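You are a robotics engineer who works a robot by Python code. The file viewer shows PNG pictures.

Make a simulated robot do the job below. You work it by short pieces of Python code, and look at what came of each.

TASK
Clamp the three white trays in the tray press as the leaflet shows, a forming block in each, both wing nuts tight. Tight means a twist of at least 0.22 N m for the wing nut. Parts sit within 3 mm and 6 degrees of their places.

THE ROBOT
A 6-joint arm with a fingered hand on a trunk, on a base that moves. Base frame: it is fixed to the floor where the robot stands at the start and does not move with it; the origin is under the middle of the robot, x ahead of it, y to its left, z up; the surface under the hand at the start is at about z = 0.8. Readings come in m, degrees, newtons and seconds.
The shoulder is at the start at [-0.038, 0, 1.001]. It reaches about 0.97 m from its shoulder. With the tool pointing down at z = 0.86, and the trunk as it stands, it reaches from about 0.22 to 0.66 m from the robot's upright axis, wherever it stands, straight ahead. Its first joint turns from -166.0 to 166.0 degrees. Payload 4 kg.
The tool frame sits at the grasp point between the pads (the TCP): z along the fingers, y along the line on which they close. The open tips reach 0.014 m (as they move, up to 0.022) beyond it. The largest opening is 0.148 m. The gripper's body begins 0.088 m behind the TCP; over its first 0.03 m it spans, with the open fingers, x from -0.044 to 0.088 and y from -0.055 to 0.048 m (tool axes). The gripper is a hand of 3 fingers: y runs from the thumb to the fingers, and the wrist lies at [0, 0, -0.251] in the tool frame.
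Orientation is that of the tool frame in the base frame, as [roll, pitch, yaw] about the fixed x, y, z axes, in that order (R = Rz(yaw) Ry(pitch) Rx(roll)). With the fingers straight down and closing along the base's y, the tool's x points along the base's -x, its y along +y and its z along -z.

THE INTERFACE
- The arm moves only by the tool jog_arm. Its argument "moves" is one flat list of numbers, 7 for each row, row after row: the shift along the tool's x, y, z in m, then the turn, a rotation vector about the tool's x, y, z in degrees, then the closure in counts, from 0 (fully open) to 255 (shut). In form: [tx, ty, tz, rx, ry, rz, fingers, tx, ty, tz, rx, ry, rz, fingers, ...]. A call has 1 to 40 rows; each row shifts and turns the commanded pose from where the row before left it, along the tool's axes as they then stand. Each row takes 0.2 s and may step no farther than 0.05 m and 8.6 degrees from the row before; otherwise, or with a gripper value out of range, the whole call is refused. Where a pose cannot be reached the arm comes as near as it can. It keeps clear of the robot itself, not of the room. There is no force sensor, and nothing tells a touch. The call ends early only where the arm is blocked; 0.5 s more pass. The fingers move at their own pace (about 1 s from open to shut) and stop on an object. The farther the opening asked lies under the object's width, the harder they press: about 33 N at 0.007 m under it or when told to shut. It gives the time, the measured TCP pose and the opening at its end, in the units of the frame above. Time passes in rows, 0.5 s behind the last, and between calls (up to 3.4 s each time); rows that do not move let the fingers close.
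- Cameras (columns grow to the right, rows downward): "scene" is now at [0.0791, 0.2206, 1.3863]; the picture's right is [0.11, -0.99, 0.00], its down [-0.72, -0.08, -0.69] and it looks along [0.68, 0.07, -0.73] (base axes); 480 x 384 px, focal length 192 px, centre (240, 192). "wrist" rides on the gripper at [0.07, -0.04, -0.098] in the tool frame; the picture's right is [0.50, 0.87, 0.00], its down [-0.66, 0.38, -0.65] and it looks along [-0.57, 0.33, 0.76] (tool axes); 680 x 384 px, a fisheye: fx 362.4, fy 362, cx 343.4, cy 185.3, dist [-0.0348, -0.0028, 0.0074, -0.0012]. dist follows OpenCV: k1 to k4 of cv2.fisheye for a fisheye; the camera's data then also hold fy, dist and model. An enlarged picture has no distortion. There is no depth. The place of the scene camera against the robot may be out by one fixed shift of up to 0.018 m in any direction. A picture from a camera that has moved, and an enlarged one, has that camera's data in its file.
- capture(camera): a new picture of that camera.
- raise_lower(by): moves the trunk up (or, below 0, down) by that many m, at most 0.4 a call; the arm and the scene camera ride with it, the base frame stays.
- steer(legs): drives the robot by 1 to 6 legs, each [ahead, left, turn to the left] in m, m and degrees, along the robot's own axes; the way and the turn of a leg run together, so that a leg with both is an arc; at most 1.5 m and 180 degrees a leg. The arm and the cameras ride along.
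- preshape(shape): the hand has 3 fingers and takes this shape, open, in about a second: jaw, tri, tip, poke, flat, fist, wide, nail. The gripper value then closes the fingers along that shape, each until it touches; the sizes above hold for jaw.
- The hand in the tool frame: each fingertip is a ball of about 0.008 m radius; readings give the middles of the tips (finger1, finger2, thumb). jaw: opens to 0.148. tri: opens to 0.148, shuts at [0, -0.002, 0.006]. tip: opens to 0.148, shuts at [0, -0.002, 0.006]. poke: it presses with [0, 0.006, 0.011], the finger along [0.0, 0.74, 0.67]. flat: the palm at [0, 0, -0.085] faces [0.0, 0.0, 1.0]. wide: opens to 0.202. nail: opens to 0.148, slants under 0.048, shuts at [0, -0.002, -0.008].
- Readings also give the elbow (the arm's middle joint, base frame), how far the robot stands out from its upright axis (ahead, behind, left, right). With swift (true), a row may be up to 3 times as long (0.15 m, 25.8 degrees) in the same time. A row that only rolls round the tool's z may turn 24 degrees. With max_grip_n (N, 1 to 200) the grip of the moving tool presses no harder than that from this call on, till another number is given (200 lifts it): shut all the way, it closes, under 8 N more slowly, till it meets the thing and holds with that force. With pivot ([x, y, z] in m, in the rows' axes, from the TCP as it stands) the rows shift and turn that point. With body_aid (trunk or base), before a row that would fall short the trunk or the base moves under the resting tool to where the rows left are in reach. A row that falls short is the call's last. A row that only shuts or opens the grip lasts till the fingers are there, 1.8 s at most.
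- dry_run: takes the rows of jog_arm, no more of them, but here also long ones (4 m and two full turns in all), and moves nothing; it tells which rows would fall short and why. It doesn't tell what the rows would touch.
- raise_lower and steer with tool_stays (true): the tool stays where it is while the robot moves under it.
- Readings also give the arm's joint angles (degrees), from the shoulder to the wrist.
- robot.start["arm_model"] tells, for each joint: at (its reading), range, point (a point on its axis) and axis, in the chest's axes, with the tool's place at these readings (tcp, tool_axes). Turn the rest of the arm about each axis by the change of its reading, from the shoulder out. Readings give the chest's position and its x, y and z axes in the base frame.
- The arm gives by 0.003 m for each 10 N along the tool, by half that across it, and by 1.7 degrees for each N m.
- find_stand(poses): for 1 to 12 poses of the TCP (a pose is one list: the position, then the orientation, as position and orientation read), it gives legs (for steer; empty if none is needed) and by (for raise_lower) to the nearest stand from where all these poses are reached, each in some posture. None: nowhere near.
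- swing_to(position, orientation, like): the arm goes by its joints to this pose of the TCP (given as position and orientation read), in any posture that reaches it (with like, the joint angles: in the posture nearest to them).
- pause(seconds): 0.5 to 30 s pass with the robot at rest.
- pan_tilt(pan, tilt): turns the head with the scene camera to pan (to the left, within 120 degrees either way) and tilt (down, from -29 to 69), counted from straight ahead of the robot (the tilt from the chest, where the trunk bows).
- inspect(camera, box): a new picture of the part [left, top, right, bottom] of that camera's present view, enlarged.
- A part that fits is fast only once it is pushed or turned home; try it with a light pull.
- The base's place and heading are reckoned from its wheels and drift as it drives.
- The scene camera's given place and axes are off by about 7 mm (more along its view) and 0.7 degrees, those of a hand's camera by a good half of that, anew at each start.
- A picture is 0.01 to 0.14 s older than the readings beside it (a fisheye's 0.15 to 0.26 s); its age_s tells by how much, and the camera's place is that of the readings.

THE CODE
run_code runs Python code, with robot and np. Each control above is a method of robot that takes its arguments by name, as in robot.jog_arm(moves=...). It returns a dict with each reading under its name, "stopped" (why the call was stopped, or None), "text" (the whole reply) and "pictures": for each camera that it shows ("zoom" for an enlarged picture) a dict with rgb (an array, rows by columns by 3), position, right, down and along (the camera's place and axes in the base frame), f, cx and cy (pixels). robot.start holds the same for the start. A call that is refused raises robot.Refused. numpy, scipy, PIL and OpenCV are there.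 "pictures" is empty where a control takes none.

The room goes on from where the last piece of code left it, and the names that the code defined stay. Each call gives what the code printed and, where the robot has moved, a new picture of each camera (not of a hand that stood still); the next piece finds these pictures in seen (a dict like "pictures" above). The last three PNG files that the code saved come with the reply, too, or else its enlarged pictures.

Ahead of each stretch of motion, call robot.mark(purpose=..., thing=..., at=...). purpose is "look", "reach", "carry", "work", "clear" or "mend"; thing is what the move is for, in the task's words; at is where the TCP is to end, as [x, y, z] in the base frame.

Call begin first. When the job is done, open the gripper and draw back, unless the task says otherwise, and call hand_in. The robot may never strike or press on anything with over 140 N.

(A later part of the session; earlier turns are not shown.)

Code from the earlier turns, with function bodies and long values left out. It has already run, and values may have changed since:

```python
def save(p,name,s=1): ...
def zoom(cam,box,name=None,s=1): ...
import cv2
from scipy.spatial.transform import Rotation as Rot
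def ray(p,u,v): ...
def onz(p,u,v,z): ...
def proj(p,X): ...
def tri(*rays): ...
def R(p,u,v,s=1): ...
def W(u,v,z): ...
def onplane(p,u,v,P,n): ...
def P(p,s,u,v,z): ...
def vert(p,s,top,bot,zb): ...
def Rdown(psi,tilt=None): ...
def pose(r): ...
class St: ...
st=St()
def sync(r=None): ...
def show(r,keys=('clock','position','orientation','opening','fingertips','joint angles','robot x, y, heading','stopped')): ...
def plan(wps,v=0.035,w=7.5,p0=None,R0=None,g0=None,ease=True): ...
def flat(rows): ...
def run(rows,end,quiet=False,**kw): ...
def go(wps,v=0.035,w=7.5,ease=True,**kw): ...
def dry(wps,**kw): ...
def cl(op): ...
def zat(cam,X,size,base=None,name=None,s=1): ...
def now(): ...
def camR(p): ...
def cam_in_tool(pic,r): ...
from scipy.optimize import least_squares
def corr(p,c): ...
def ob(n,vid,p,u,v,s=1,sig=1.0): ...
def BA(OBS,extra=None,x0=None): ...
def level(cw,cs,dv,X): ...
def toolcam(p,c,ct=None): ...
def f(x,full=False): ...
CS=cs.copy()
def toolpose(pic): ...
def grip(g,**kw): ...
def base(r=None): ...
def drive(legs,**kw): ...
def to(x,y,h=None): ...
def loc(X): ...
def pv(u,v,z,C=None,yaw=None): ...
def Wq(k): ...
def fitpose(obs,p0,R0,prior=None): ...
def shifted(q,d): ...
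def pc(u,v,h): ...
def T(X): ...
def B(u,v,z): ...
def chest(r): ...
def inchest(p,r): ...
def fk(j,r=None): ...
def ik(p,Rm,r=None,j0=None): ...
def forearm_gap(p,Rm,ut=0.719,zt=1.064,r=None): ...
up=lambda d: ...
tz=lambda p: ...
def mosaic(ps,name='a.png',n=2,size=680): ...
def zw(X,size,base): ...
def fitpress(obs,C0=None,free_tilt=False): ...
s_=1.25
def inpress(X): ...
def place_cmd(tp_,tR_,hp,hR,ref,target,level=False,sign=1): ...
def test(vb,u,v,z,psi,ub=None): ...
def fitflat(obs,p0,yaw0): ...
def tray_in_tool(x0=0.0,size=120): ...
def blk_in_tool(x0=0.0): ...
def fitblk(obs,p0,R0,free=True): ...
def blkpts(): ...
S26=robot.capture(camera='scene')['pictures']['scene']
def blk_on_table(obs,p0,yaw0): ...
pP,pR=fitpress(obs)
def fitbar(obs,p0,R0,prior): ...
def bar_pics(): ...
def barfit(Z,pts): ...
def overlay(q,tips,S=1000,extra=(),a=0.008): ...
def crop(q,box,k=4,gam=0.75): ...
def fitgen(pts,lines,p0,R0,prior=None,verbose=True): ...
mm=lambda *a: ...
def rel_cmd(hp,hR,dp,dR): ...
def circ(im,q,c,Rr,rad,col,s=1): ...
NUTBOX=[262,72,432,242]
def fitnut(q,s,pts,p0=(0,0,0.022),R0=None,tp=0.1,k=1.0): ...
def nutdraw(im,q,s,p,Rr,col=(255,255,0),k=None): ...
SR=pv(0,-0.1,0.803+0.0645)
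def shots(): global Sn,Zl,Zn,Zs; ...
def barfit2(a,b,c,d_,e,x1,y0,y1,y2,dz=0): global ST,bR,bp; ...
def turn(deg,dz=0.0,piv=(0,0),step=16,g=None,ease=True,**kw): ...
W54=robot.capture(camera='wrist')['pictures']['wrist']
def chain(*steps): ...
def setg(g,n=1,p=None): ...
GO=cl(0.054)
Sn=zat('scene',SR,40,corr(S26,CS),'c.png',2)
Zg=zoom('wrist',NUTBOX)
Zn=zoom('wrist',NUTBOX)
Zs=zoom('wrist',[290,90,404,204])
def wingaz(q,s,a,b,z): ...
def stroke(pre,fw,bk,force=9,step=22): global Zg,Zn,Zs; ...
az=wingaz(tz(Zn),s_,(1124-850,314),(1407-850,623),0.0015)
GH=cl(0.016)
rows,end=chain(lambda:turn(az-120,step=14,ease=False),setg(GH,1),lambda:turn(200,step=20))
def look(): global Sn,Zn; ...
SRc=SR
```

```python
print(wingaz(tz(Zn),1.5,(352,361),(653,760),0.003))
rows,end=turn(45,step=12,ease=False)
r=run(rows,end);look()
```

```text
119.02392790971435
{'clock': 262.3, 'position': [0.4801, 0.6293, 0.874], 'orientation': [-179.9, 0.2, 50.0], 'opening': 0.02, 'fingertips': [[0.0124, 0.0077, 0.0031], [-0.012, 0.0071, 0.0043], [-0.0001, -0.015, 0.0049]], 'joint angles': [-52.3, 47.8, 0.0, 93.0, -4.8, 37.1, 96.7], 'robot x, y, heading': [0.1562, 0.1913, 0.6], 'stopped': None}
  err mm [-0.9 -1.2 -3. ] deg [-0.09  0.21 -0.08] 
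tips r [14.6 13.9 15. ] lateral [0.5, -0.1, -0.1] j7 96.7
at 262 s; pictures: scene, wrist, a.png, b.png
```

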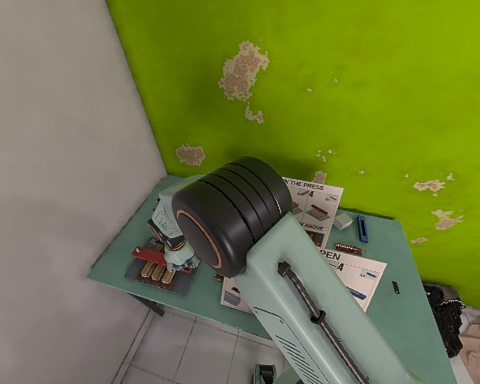

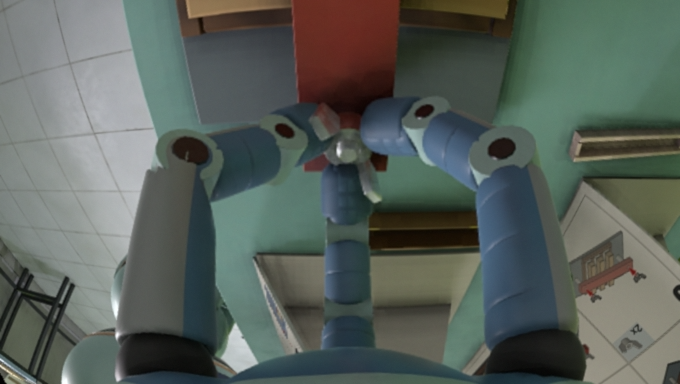

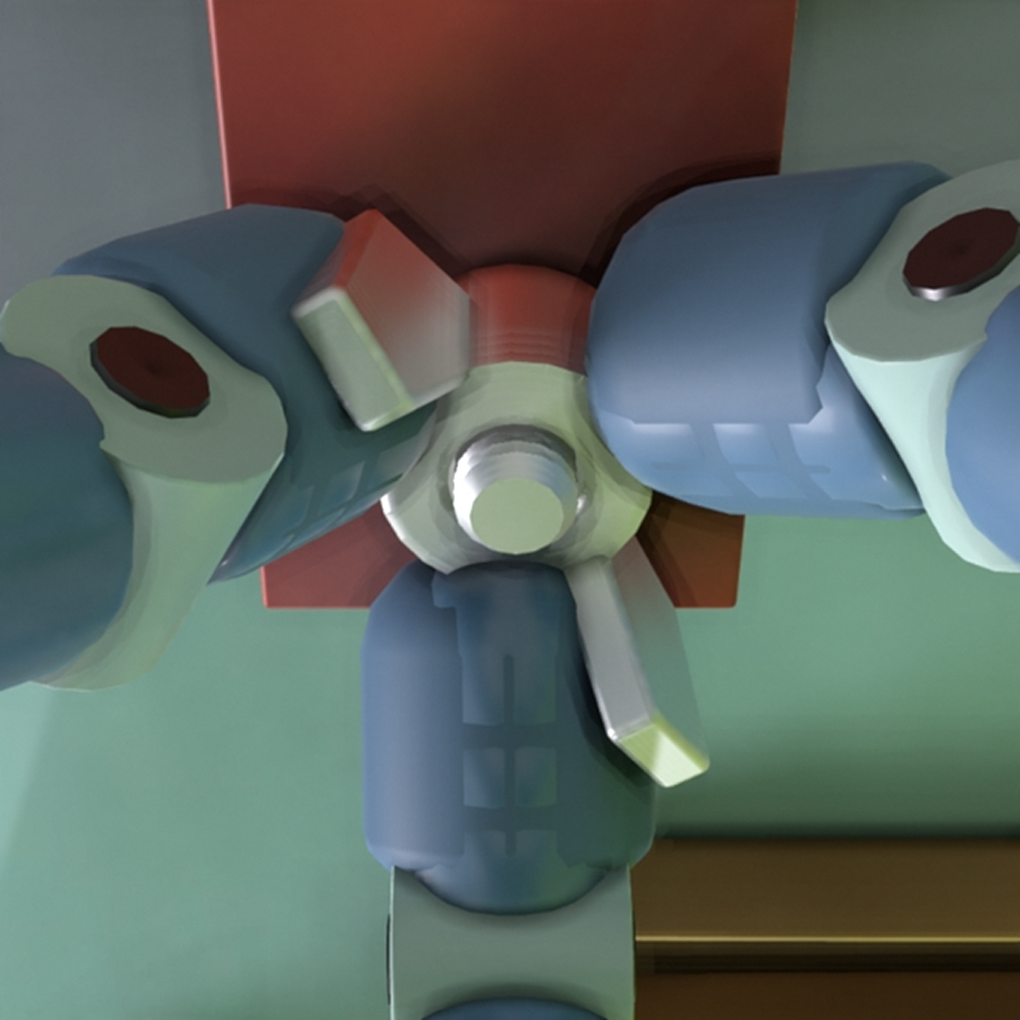

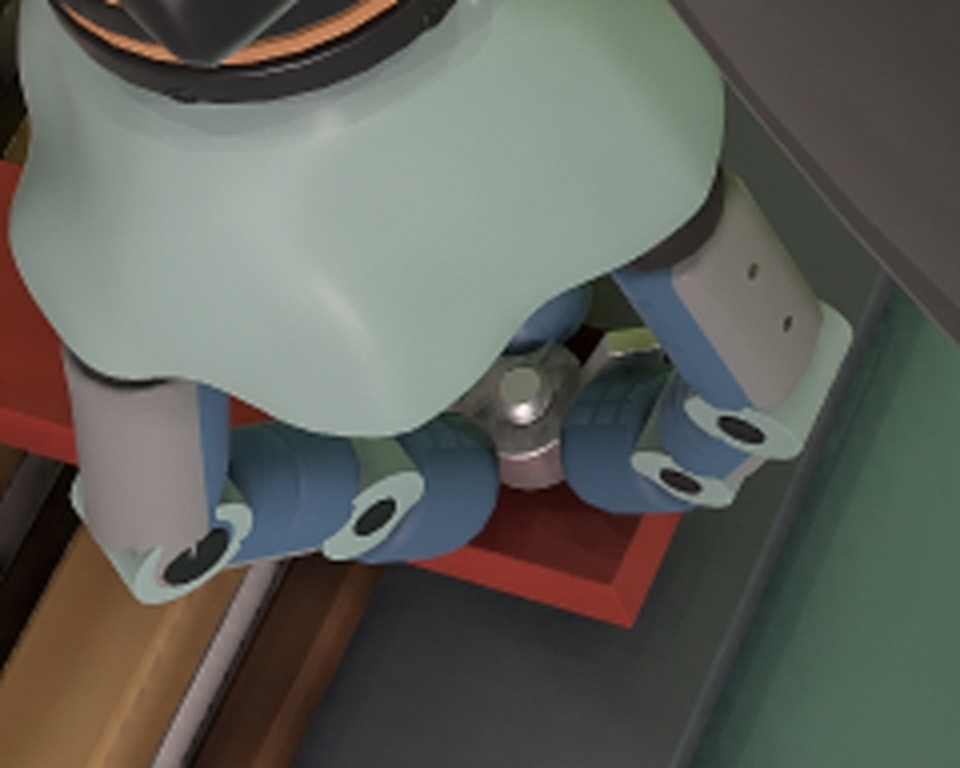

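```python
print(wingaz(tz(Zn),1.5,(353,357),(662,753),0.003))
rows,end=turn(36,step=12,ease=False)
r=run(rows,end);look()
```

```text
118.04695208284109
{'clock': 263.5, 'position': [0.4796, 0.6303, 0.8762], 'orientation': [179.8, 0.2, 13.9], 'opening': 0.02, 'fingertips': [[0.0124, 0.0077, 0.0031], [-0.012, 0.0071, 0.0043], [0.0001, -0.0139, 0.0039]], 'joint angles': [-52.5, 47.8, 0.0, 92.9, -5.1, 37.2, 133.2], 'robot x, y, heading': [0.1562, 0.1912, 0.5], 'stopped': None}
  err mm [-1.4 -0.2 -0.8] deg [-0.24  0.15 -0.18] 
tips r [14.6 13.9 13.9] lateral [0.5, -0.1, 0.1] j7 133.2
at 263 s; pictures: scene, wrist, a.png, b.png
```

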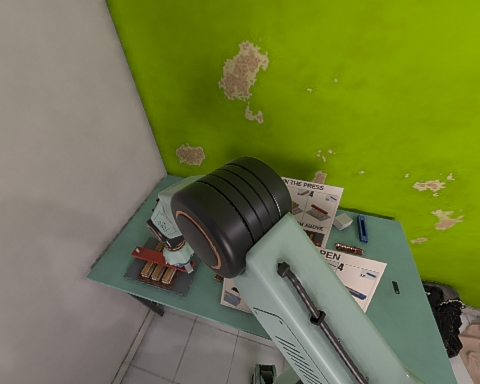

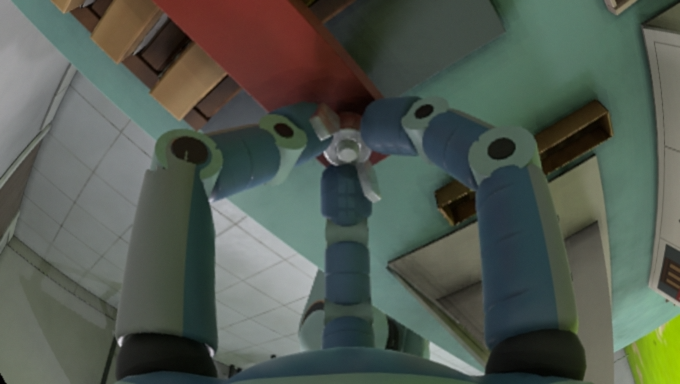

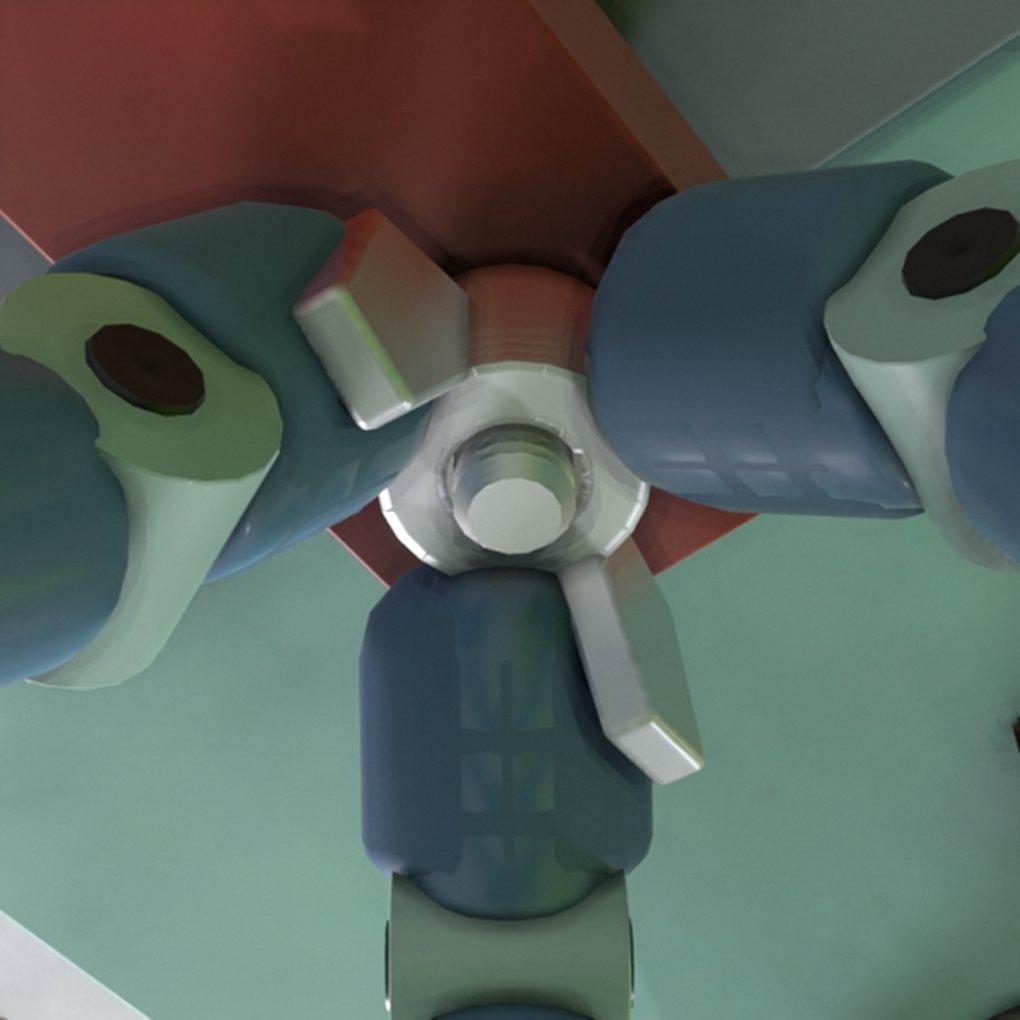

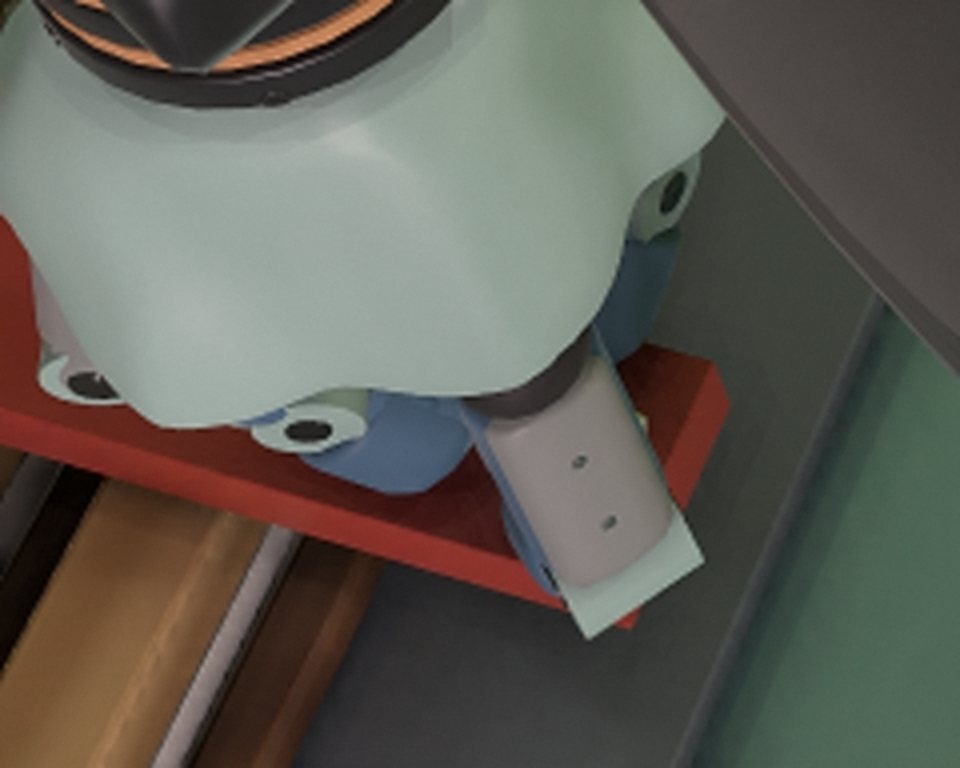

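```python
rows,end=turn(35,step=12,ease=False)
r=run(rows,end);look()
```

```text
{'clock': 264.6, 'position': [0.4795, 0.6307, 0.8762], 'orientation': [179.8, -0.1, -21.1], 'opening': 0.0197, 'fingertips': [[0.0124, 0.0077, 0.0031], [-0.012, 0.0071, 0.0043], [0.0001, -0.0139, 0.0039]], 'joint angles': [-52.5, 47.9, 0.0, 92.9, -5.3, 37.1, 168.4], 'robot x, y, heading': [0.1562, 0.1913, 0.6], 'stopped': None}
  err mm [-1.5  0.2 -0.8] deg [-0.22 -0.02 -0.18] 
tips r [14.6 13.9 13.9] lateral [0.5, -0.1, 0.1] j7 168.4
at 265 s; pictures: scene, wrist, a.png, b.png
```

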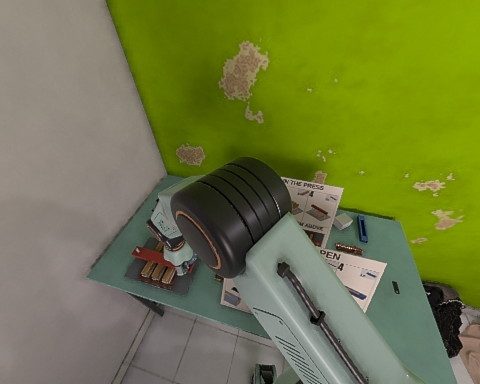

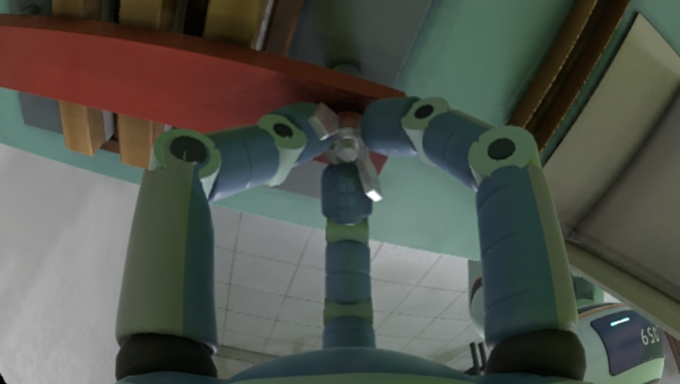

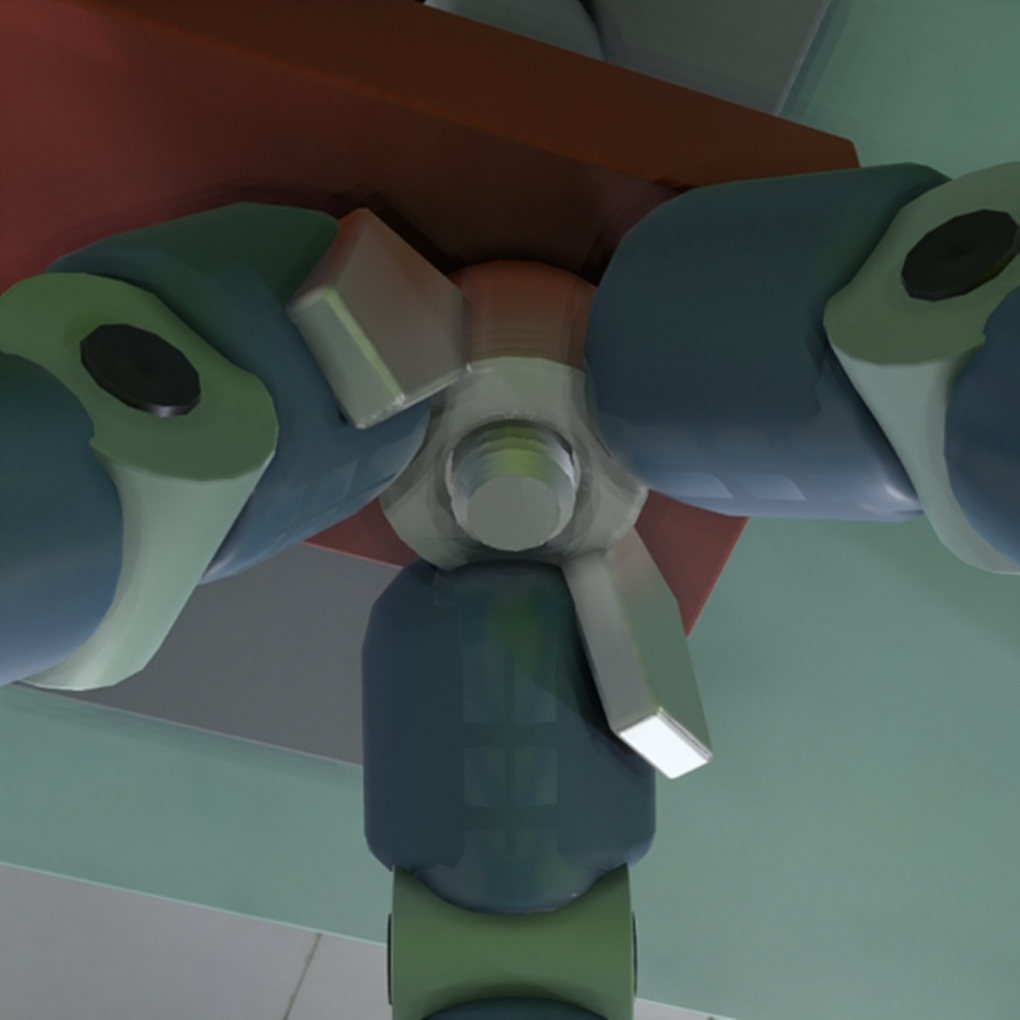

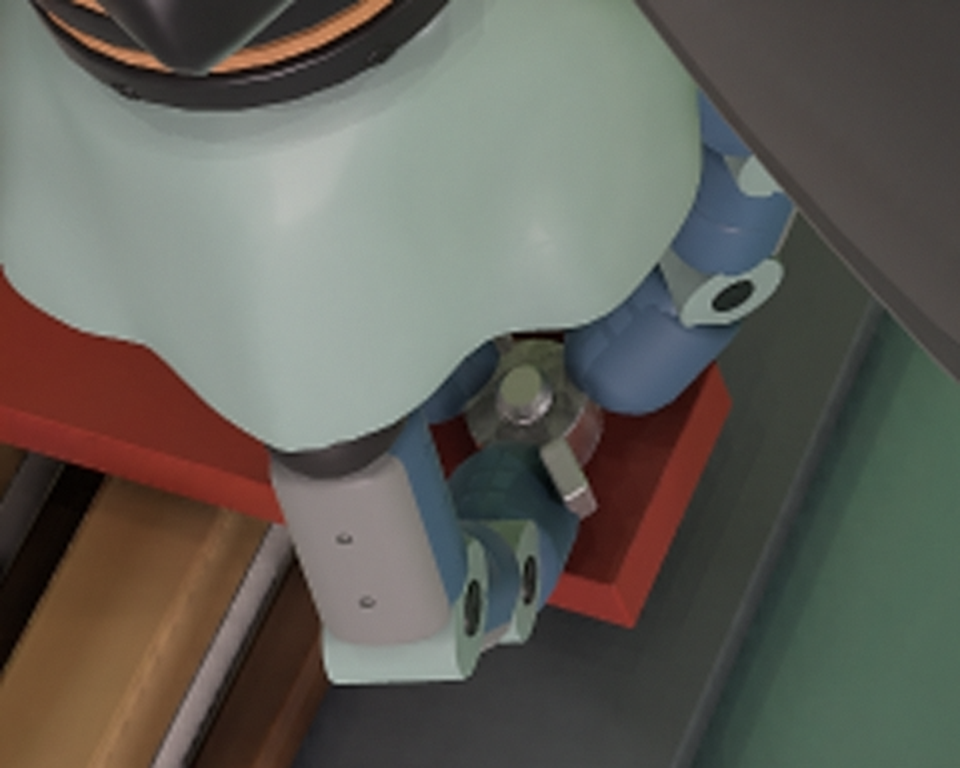

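```python
az=wingaz(tz(Zn),1.5,(346,354),(665,743),0.003);print(az)
robot.mark(purpose='reach',thing='wing nut',at=[float(x) for x in st.p])
rows,end=chain(lambda:turn(-1,step=0.5,g=GO,ease=False),lambda:turn(-(360-az)+1,step=24))
r=run(rows,end);look()
Zs=zoom('wrist',[290,90,404,204]);mosaic([Zs],'c.png',n=1,size=1020)
```

```text
116.72447706982854
{'clock': 267.9, 'position': [0.4795, 0.6302, 0.8773], 'orientation': [179.8, 0.1, -137.3], 'opening': 0.0541, 'fingertips': [[0.0291, 0.0168, 0.0057], [-0.0302, 0.0168, 0.0048], [0.0002, -0.0344, 0.0059]], 'joint angles': [-52.4, 47.6, 0.0, 93.1, -4.7, 36.9, -75.9], 'robot x, y, heading': [0.1562, 0.1912, 0.5], 'stopped': None}
  err mm [-1.5 -0.3  0.3] deg [0.21 0.06 0.35] 
tips r [33.6 34.6 34.4] lateral [-0.0, 0.6, 0.2] j7 -75.9
at 268 s; pictures: scene, wrist, a.png, b.png, c.png
```

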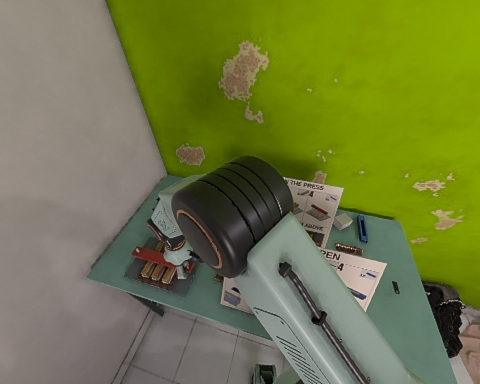

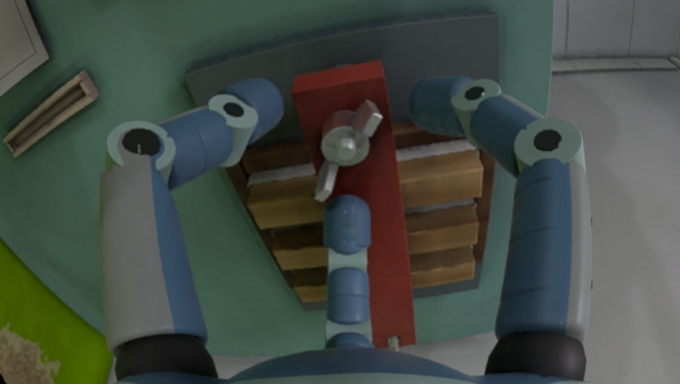

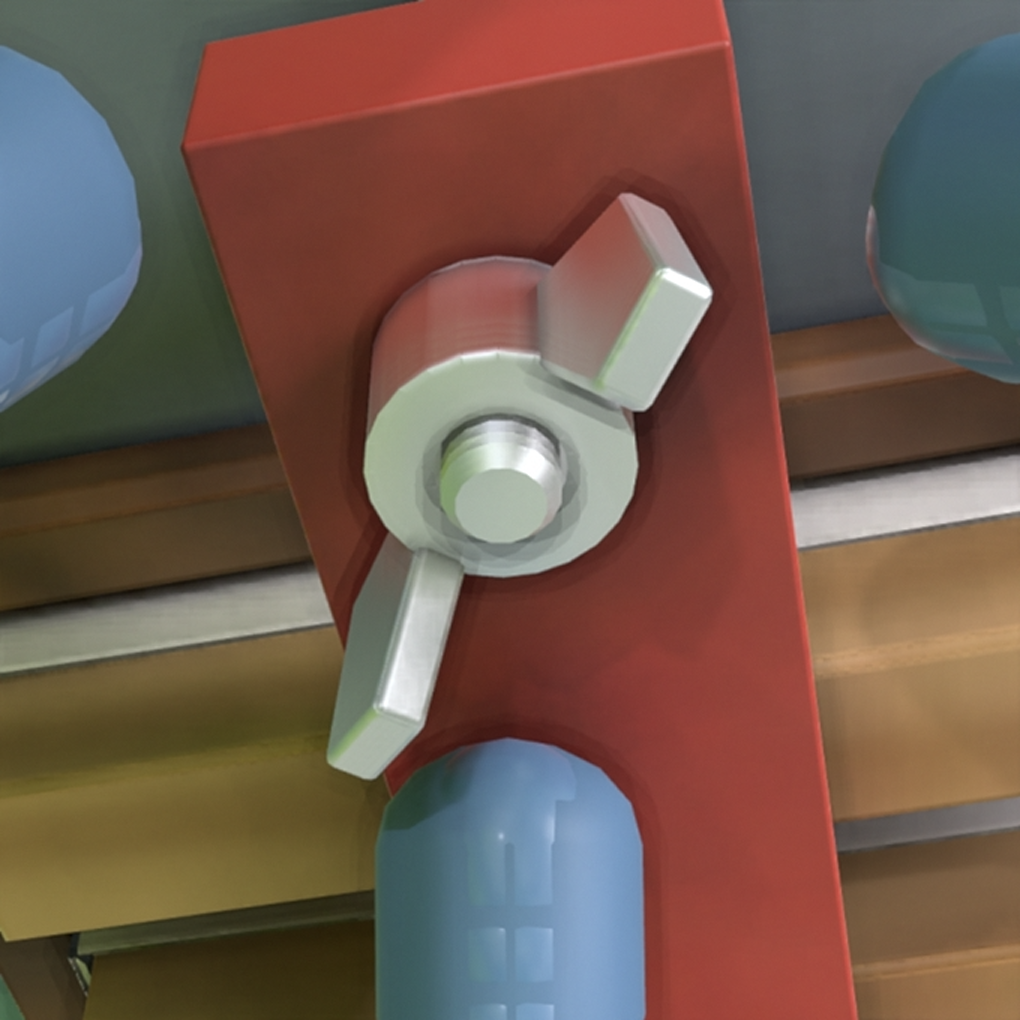

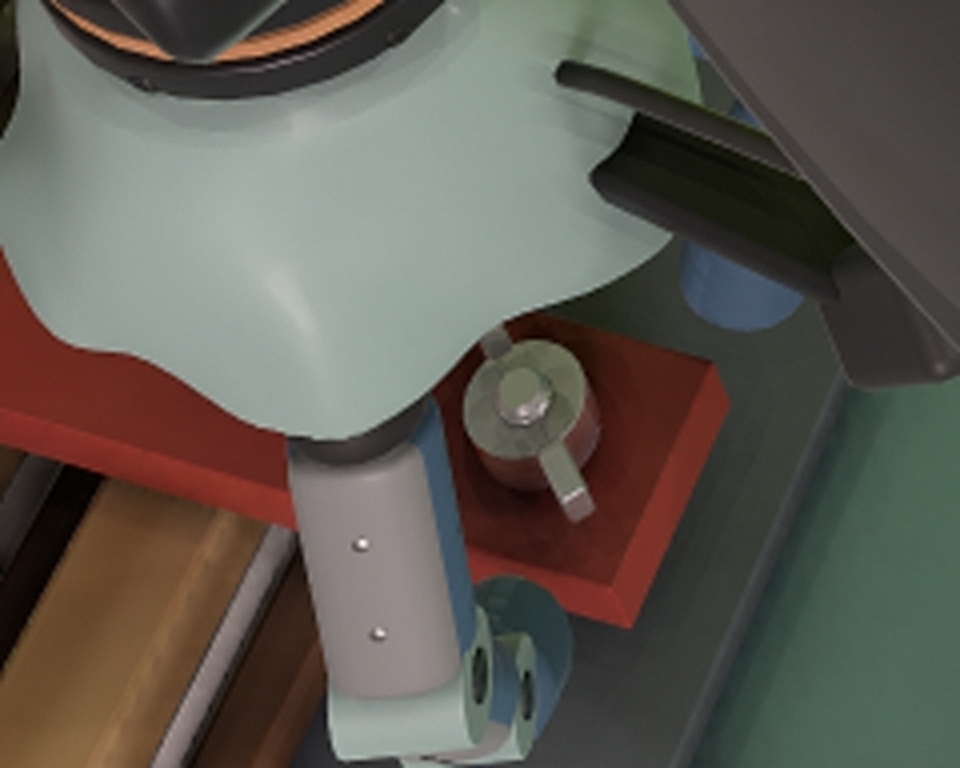

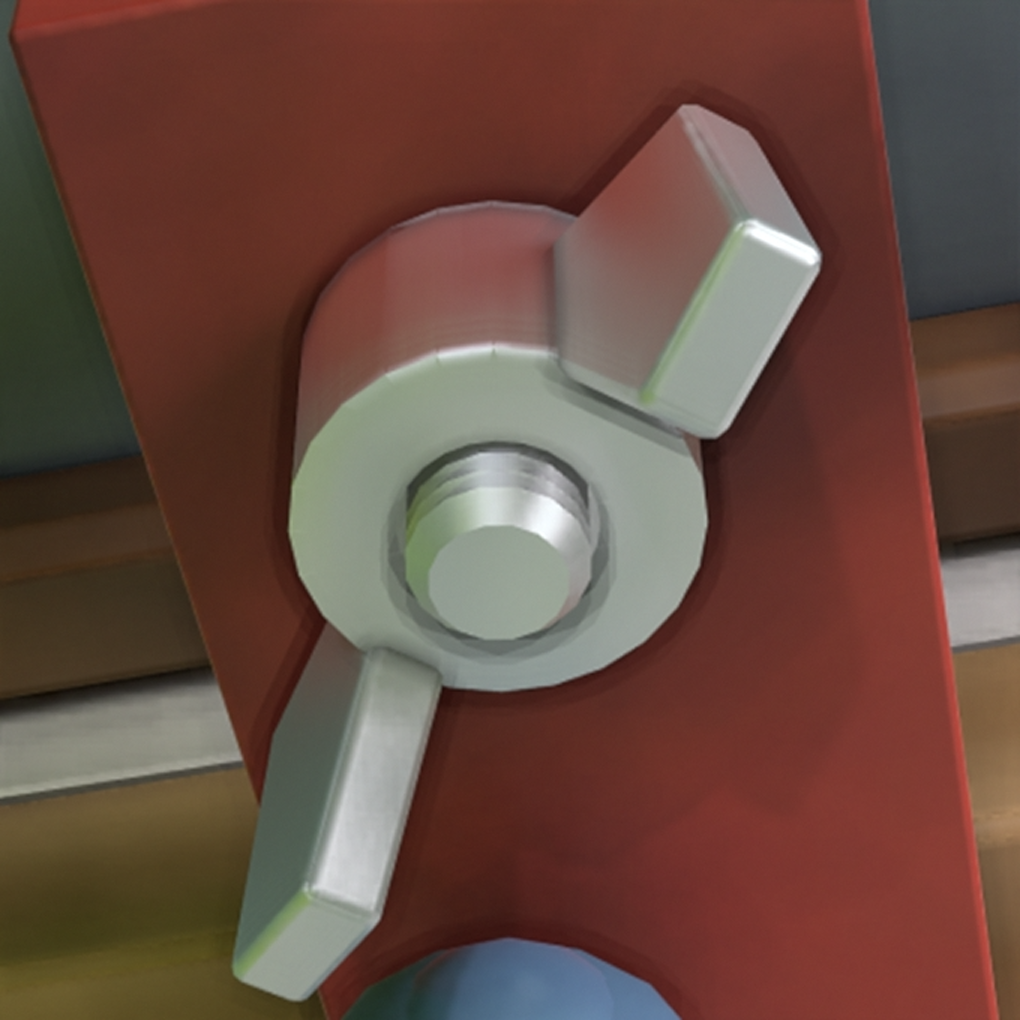

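```python
print(wingaz(tz(Zn),1.5,(658,338),(376,742),0.003))
robot.mark(purpose='work',thing='wing nut',at=[float(x) for x in st.p])
rows,end=chain(setg(GH,1),lambda:turn(45,step=12,ease=False))
r=run(rows,end,max_grip_n=12);look()
```

```text
179.07455618484684
{'clock': 270.2, 'position': [0.4808, 0.6318, 0.8763], 'orientation': [179.7, 0.2, 177.3], 'opening': 0.0197, 'fingertips': [[0.0115, 0.0073, 0.0033], [-0.0099, 0.0107, 0.0037], [0.0004, -0.0157, 0.0045]], 'joint angles': [-52.6, 47.5, 0.0, 93.1, -5.3, 36.8, -30.0], 'robot x, y, heading': [0.1562, 0.1913, 0.6], 'stopped': None}
  err mm [-0.2  1.3 -0.7] deg [ 0.29 -0.21 -0.05] 
tips r [13.6 14.6 15.7] lateral [0.6, -4.3, 0.4] j7 -30.0
at 270 s; pictures: scene, wrist, a.png, b.png
```

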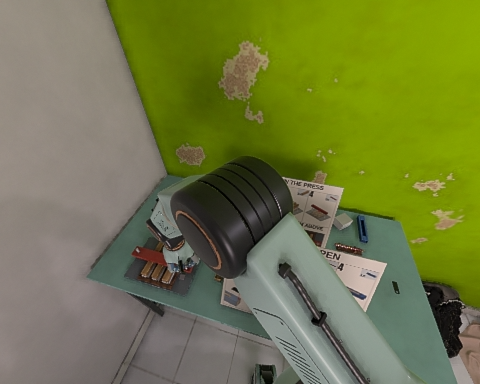

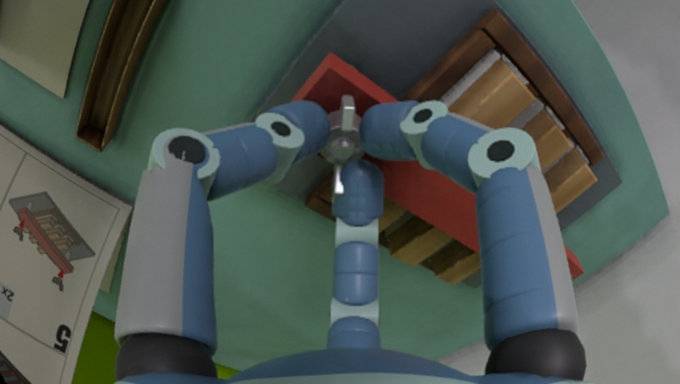

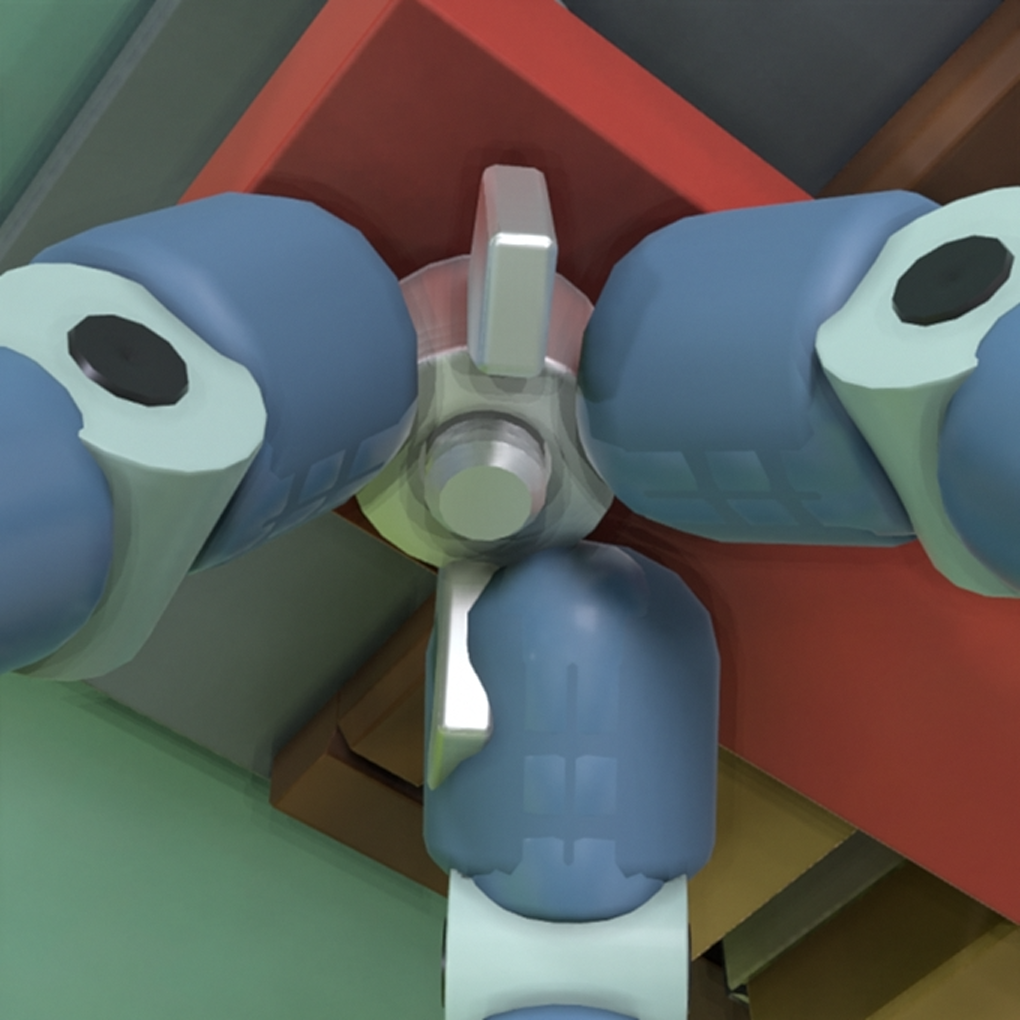

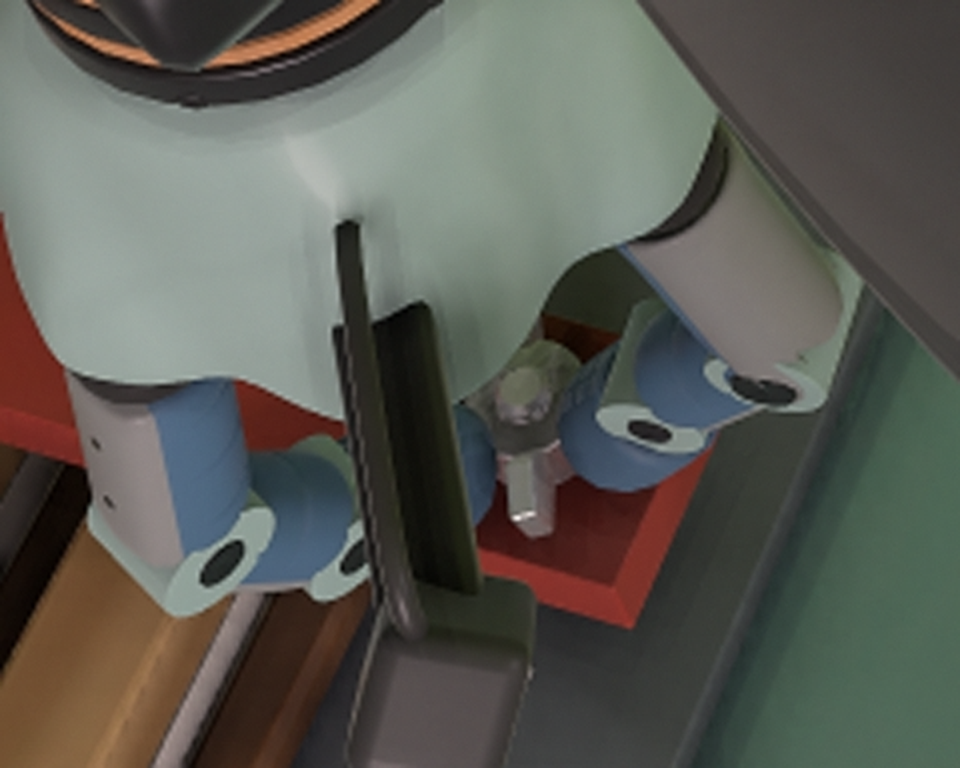

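```python
print(wingaz(tz(Zn),1.5,(518,307),(457,760),0.003));Zt0=Zn;rt0=st.last
rows,end=turn(20,step=7,ease=False)
r=run(rows,end,max_grip_n=18);look()
```

```text
156.363713089705
{'clock': 271.2, 'position': [0.4813, 0.6321, 0.8766], 'orientation': [179.9, 0.1, 157.4], 'opening': 0.019, 'fingertips': [[0.0093, 0.0063, 0.0031], [-0.0094, 0.0103, 0.0039], [0.0004, -0.0157, 0.0045]], 'joint angles': [-52.6, 47.6, 0.0, 92.8, -5.2, 37.1, -10.2], 'robot x, y, heading': [0.1562, 0.1912, 0.5], 'stopped': None}
  err mm [ 0.3  1.6 -0.4] deg [ 0.05 -0.13  0.05] 
tips r [11.2 13.9 15.7] lateral [0.8, -4.2, 0.4] j7 -10.2
at 271 s; pictures: scene, wrist, a.png, b.png
```

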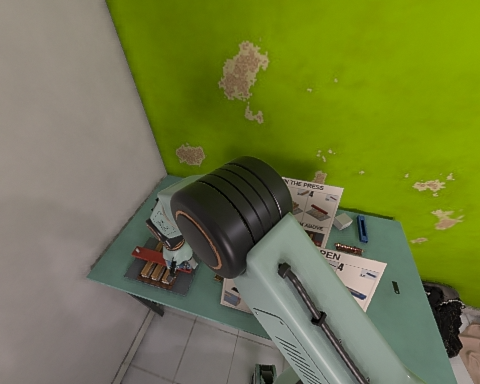

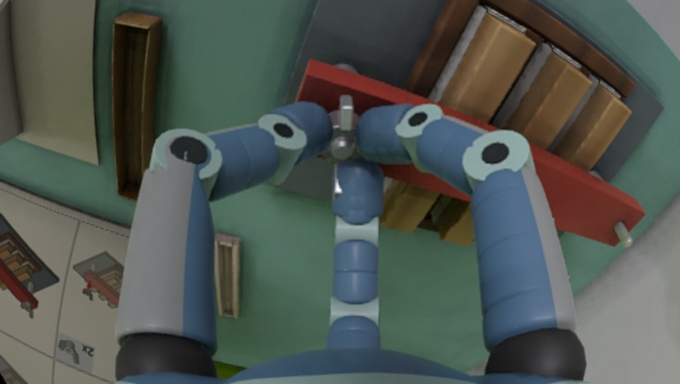

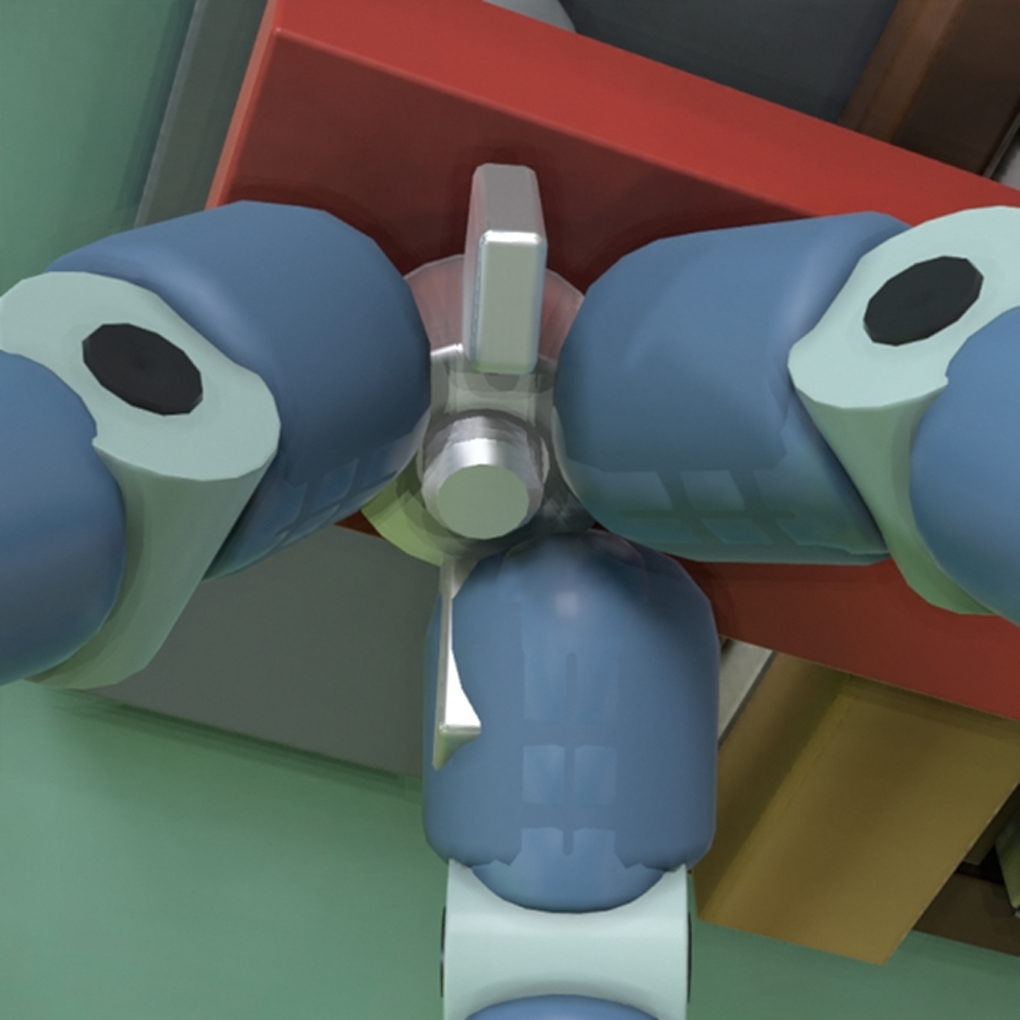

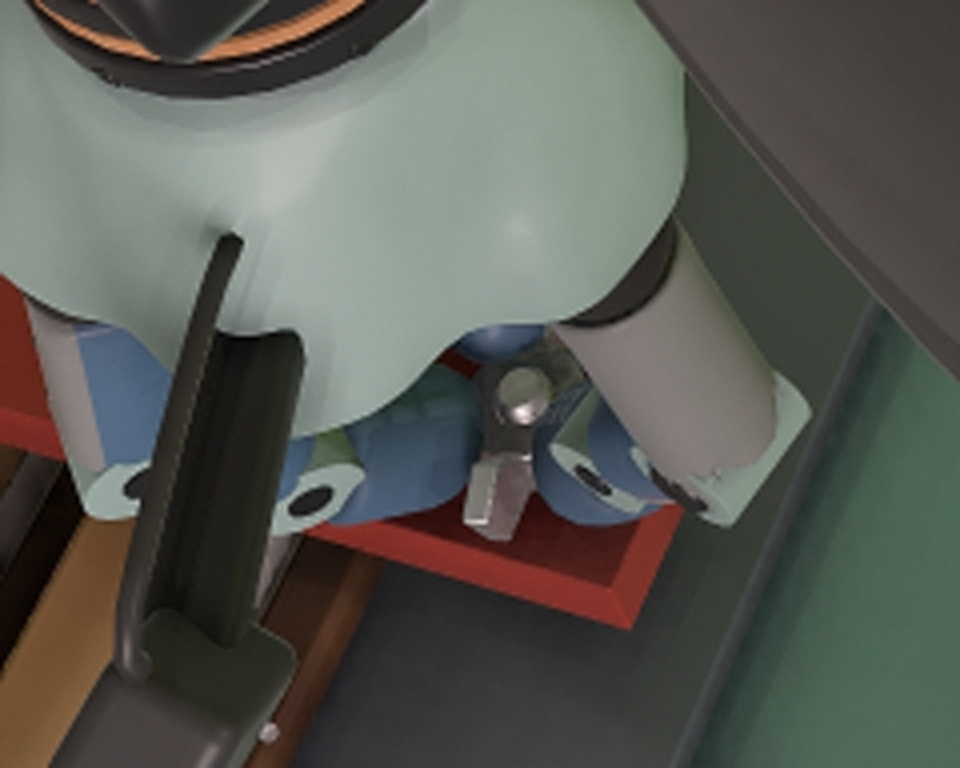

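```python
print(wingaz(tz(Zn),1.5,(510,304),(458,750),0.003))
rows,end=turn(30,step=7.5,ease=False)
r=run(rows,end);look()
```

```text
155.61545290909478
{'clock': 272.4, 'position': [0.4808, 0.6303, 0.878], 'orientation': [179.8, -0.1, 127.8], 'opening': 0.0186, 'fingertips': [[0.0101, 0.0054, 0.0034], [-0.0059, 0.0092, 0.0017], [0.0, -0.0157, 0.0034]], 'joint angles': [-52.4, 47.6, 0.0, 92.9, -5.1, 37.2, 19.2], 'robot x, y, heading': [0.1562, 0.1912, 0.5], 'stopped': None}
  err mm [-0.2 -0.2  1. ] deg [ 0.2  -0.1   0.45] 
tips r [11.5 10.9 15.7] lateral [-0.4, -5.0, 0.0] j7 19.2
at 272 s; pictures: scene, wrist, a.png, b.png
```

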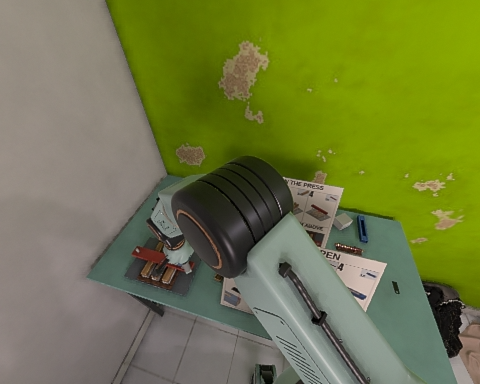

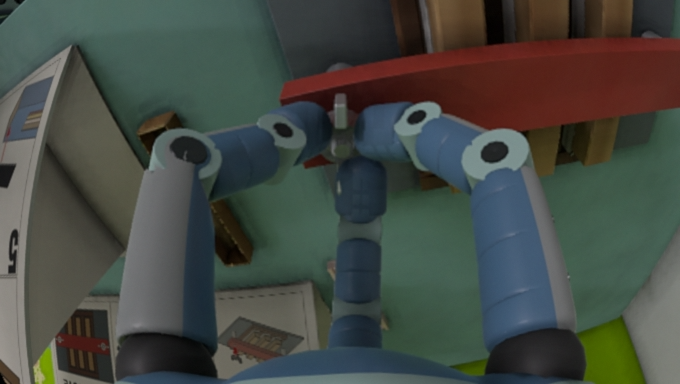

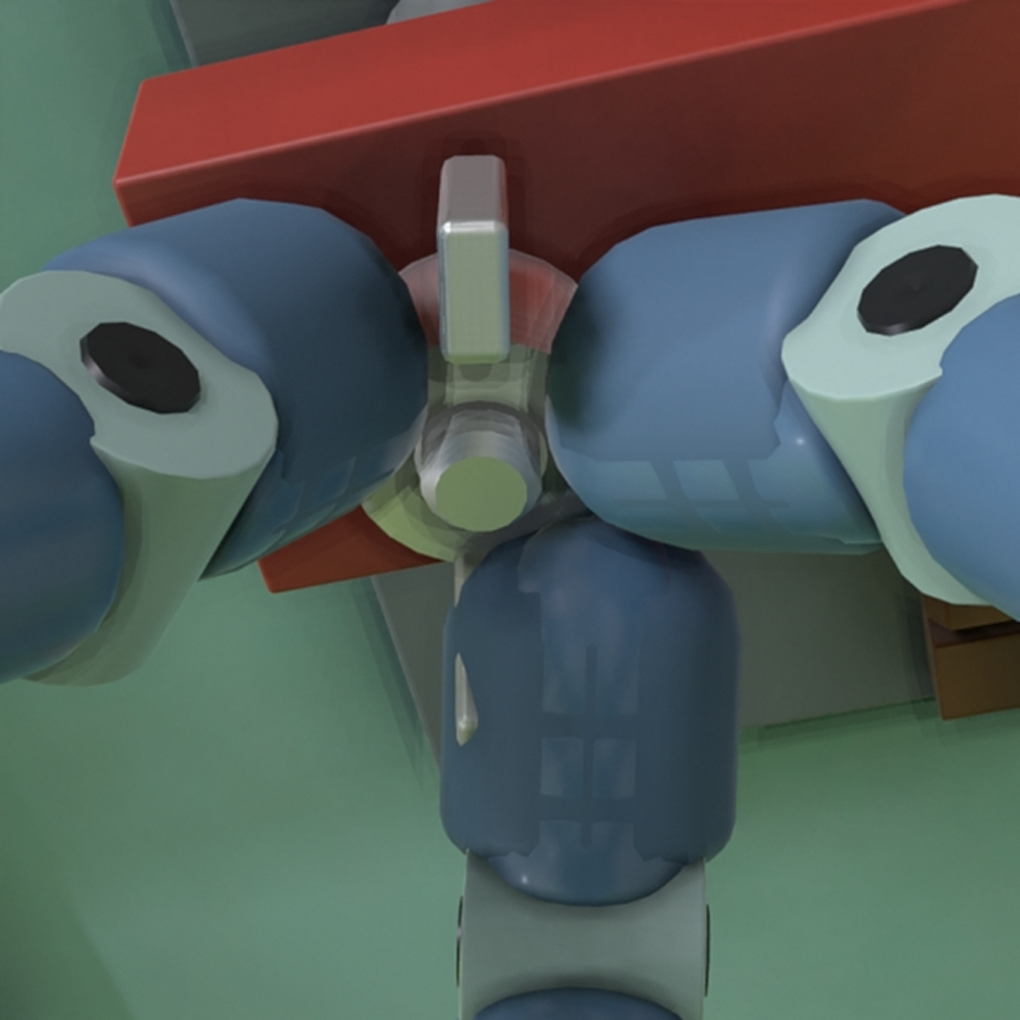

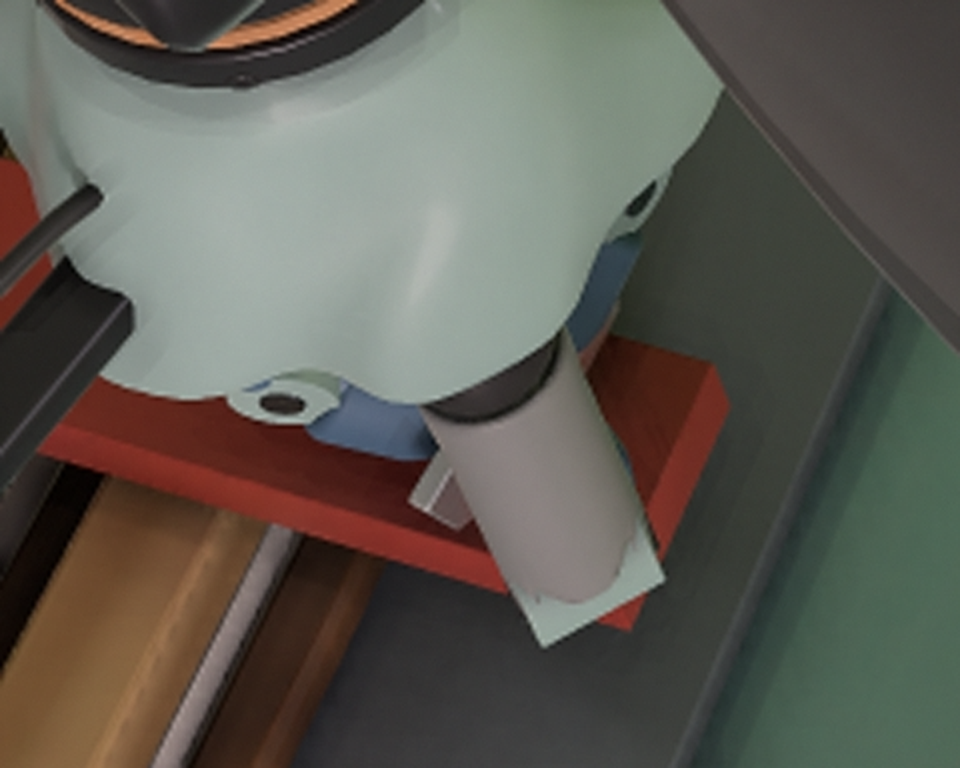

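```python
Wl=robot.capture(camera='wrist')['pictures']['wrist']
def relpose(Wa,Wb,zplane=0.797,draw=None):
    """tool motion from picture a to b, from features off the hand; depth by the table plane"""
    ga,gb=[cv2.cvtColor(w['rgb'].astype(np.uint8),cv2.COLOR_RGB2GRAY) for w in (Wa,Wb)]
    cl_=cv2.createCLAHE(2,(8,8));ga,gb=cl_.apply(ga),cl_.apply(gb)
    m=np.full(ga.shape,255,np.uint8)
    for poly in ([(100,384),(145,120),(280,90),(420,90),(545,115),(600,384),(470,384),(465,215),(400,180),(395,384),(305,384),(305,190),(230,220),(230,384)],[(100,335),(600,335),(600,384),(100,384)]): cv2.fillPoly(m,[np.array(poly)],0)
    pa=cv2.goodFeaturesToTrack(ga,200,0.03,6,mask=m);pb,ok,_=cv2.calcOpticalFlowPyrLK(ga,gb,pa,None,winSize=(13,13),maxLevel=2)
    pa2,ok2,_=cv2.calcOpticalFlowPyrLK(gb,ga,pb,None,winSize=(13,13),maxLevel=2)
    k=(ok[:,0]*ok2[:,0]>0)&(np.linalg.norm(pa2-pa,axis=2)[:,0]<0.3);pa,pb=pa[k,0],pb[k,0]
    ta,Ra=toolpose(Wa);qa,qb=tz(Wa),tz(Wb);X=[]
    for u,v in pa:
        o,d=ray(qa,u,v);ob,db=ta+Ra.apply(o),Ra.apply(d);t=0.6
        for zp,inside in ((0.8485,lambda w:abs(w[0])<0.02 and abs(w[1])<0.123),(0.834,lambda w:abs(w[0])<0.066 and abs(w[1])<0.056),(zplane,lambda w:True)):
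            if db[2]<-0.05:
                tt=(zp-ob[2])/db[2];w=pR.inv().apply(ob+db*tt-pP)
                if inside(w): t=min(tt,0.6);break
        X.append(o+d*t)
    X=np.array(X)
    f=lambda x:(proj(qb,Rot.from_rotvec(x[3:]).inv().apply(X-x[:3]))-pb).ravel()
    s=least_squares(f,np.zeros(6),x_scale=1e-3,loss='soft_l1',f_scale=0.3)
    print(len(X),'rms',np.median(abs(s.fun)).round(2),'shift mm',(s.x[:3]*1e3).round(2),'turn deg',np.degrees(s.x[3:]).round(2));return s.x
x=relpose(W54,Wl)
print('commanded psi now',np.degrees(np.arctan2(*st.R.apply([1,0,0])[1::-1])),'then 128.0')
print(wingaz(tz(Zn),1.5,(475,294),(483,735),0.003))
```

```text
91 rms 0.54 shift mm [-0.68  4.28 -0.02] turn deg [ 0.08  0.01 -0.06]
commanded psi now 127.35205007739489 then 128.0
149.48733699318822
at 272 s; pictures: none, as the robot has not moved
```

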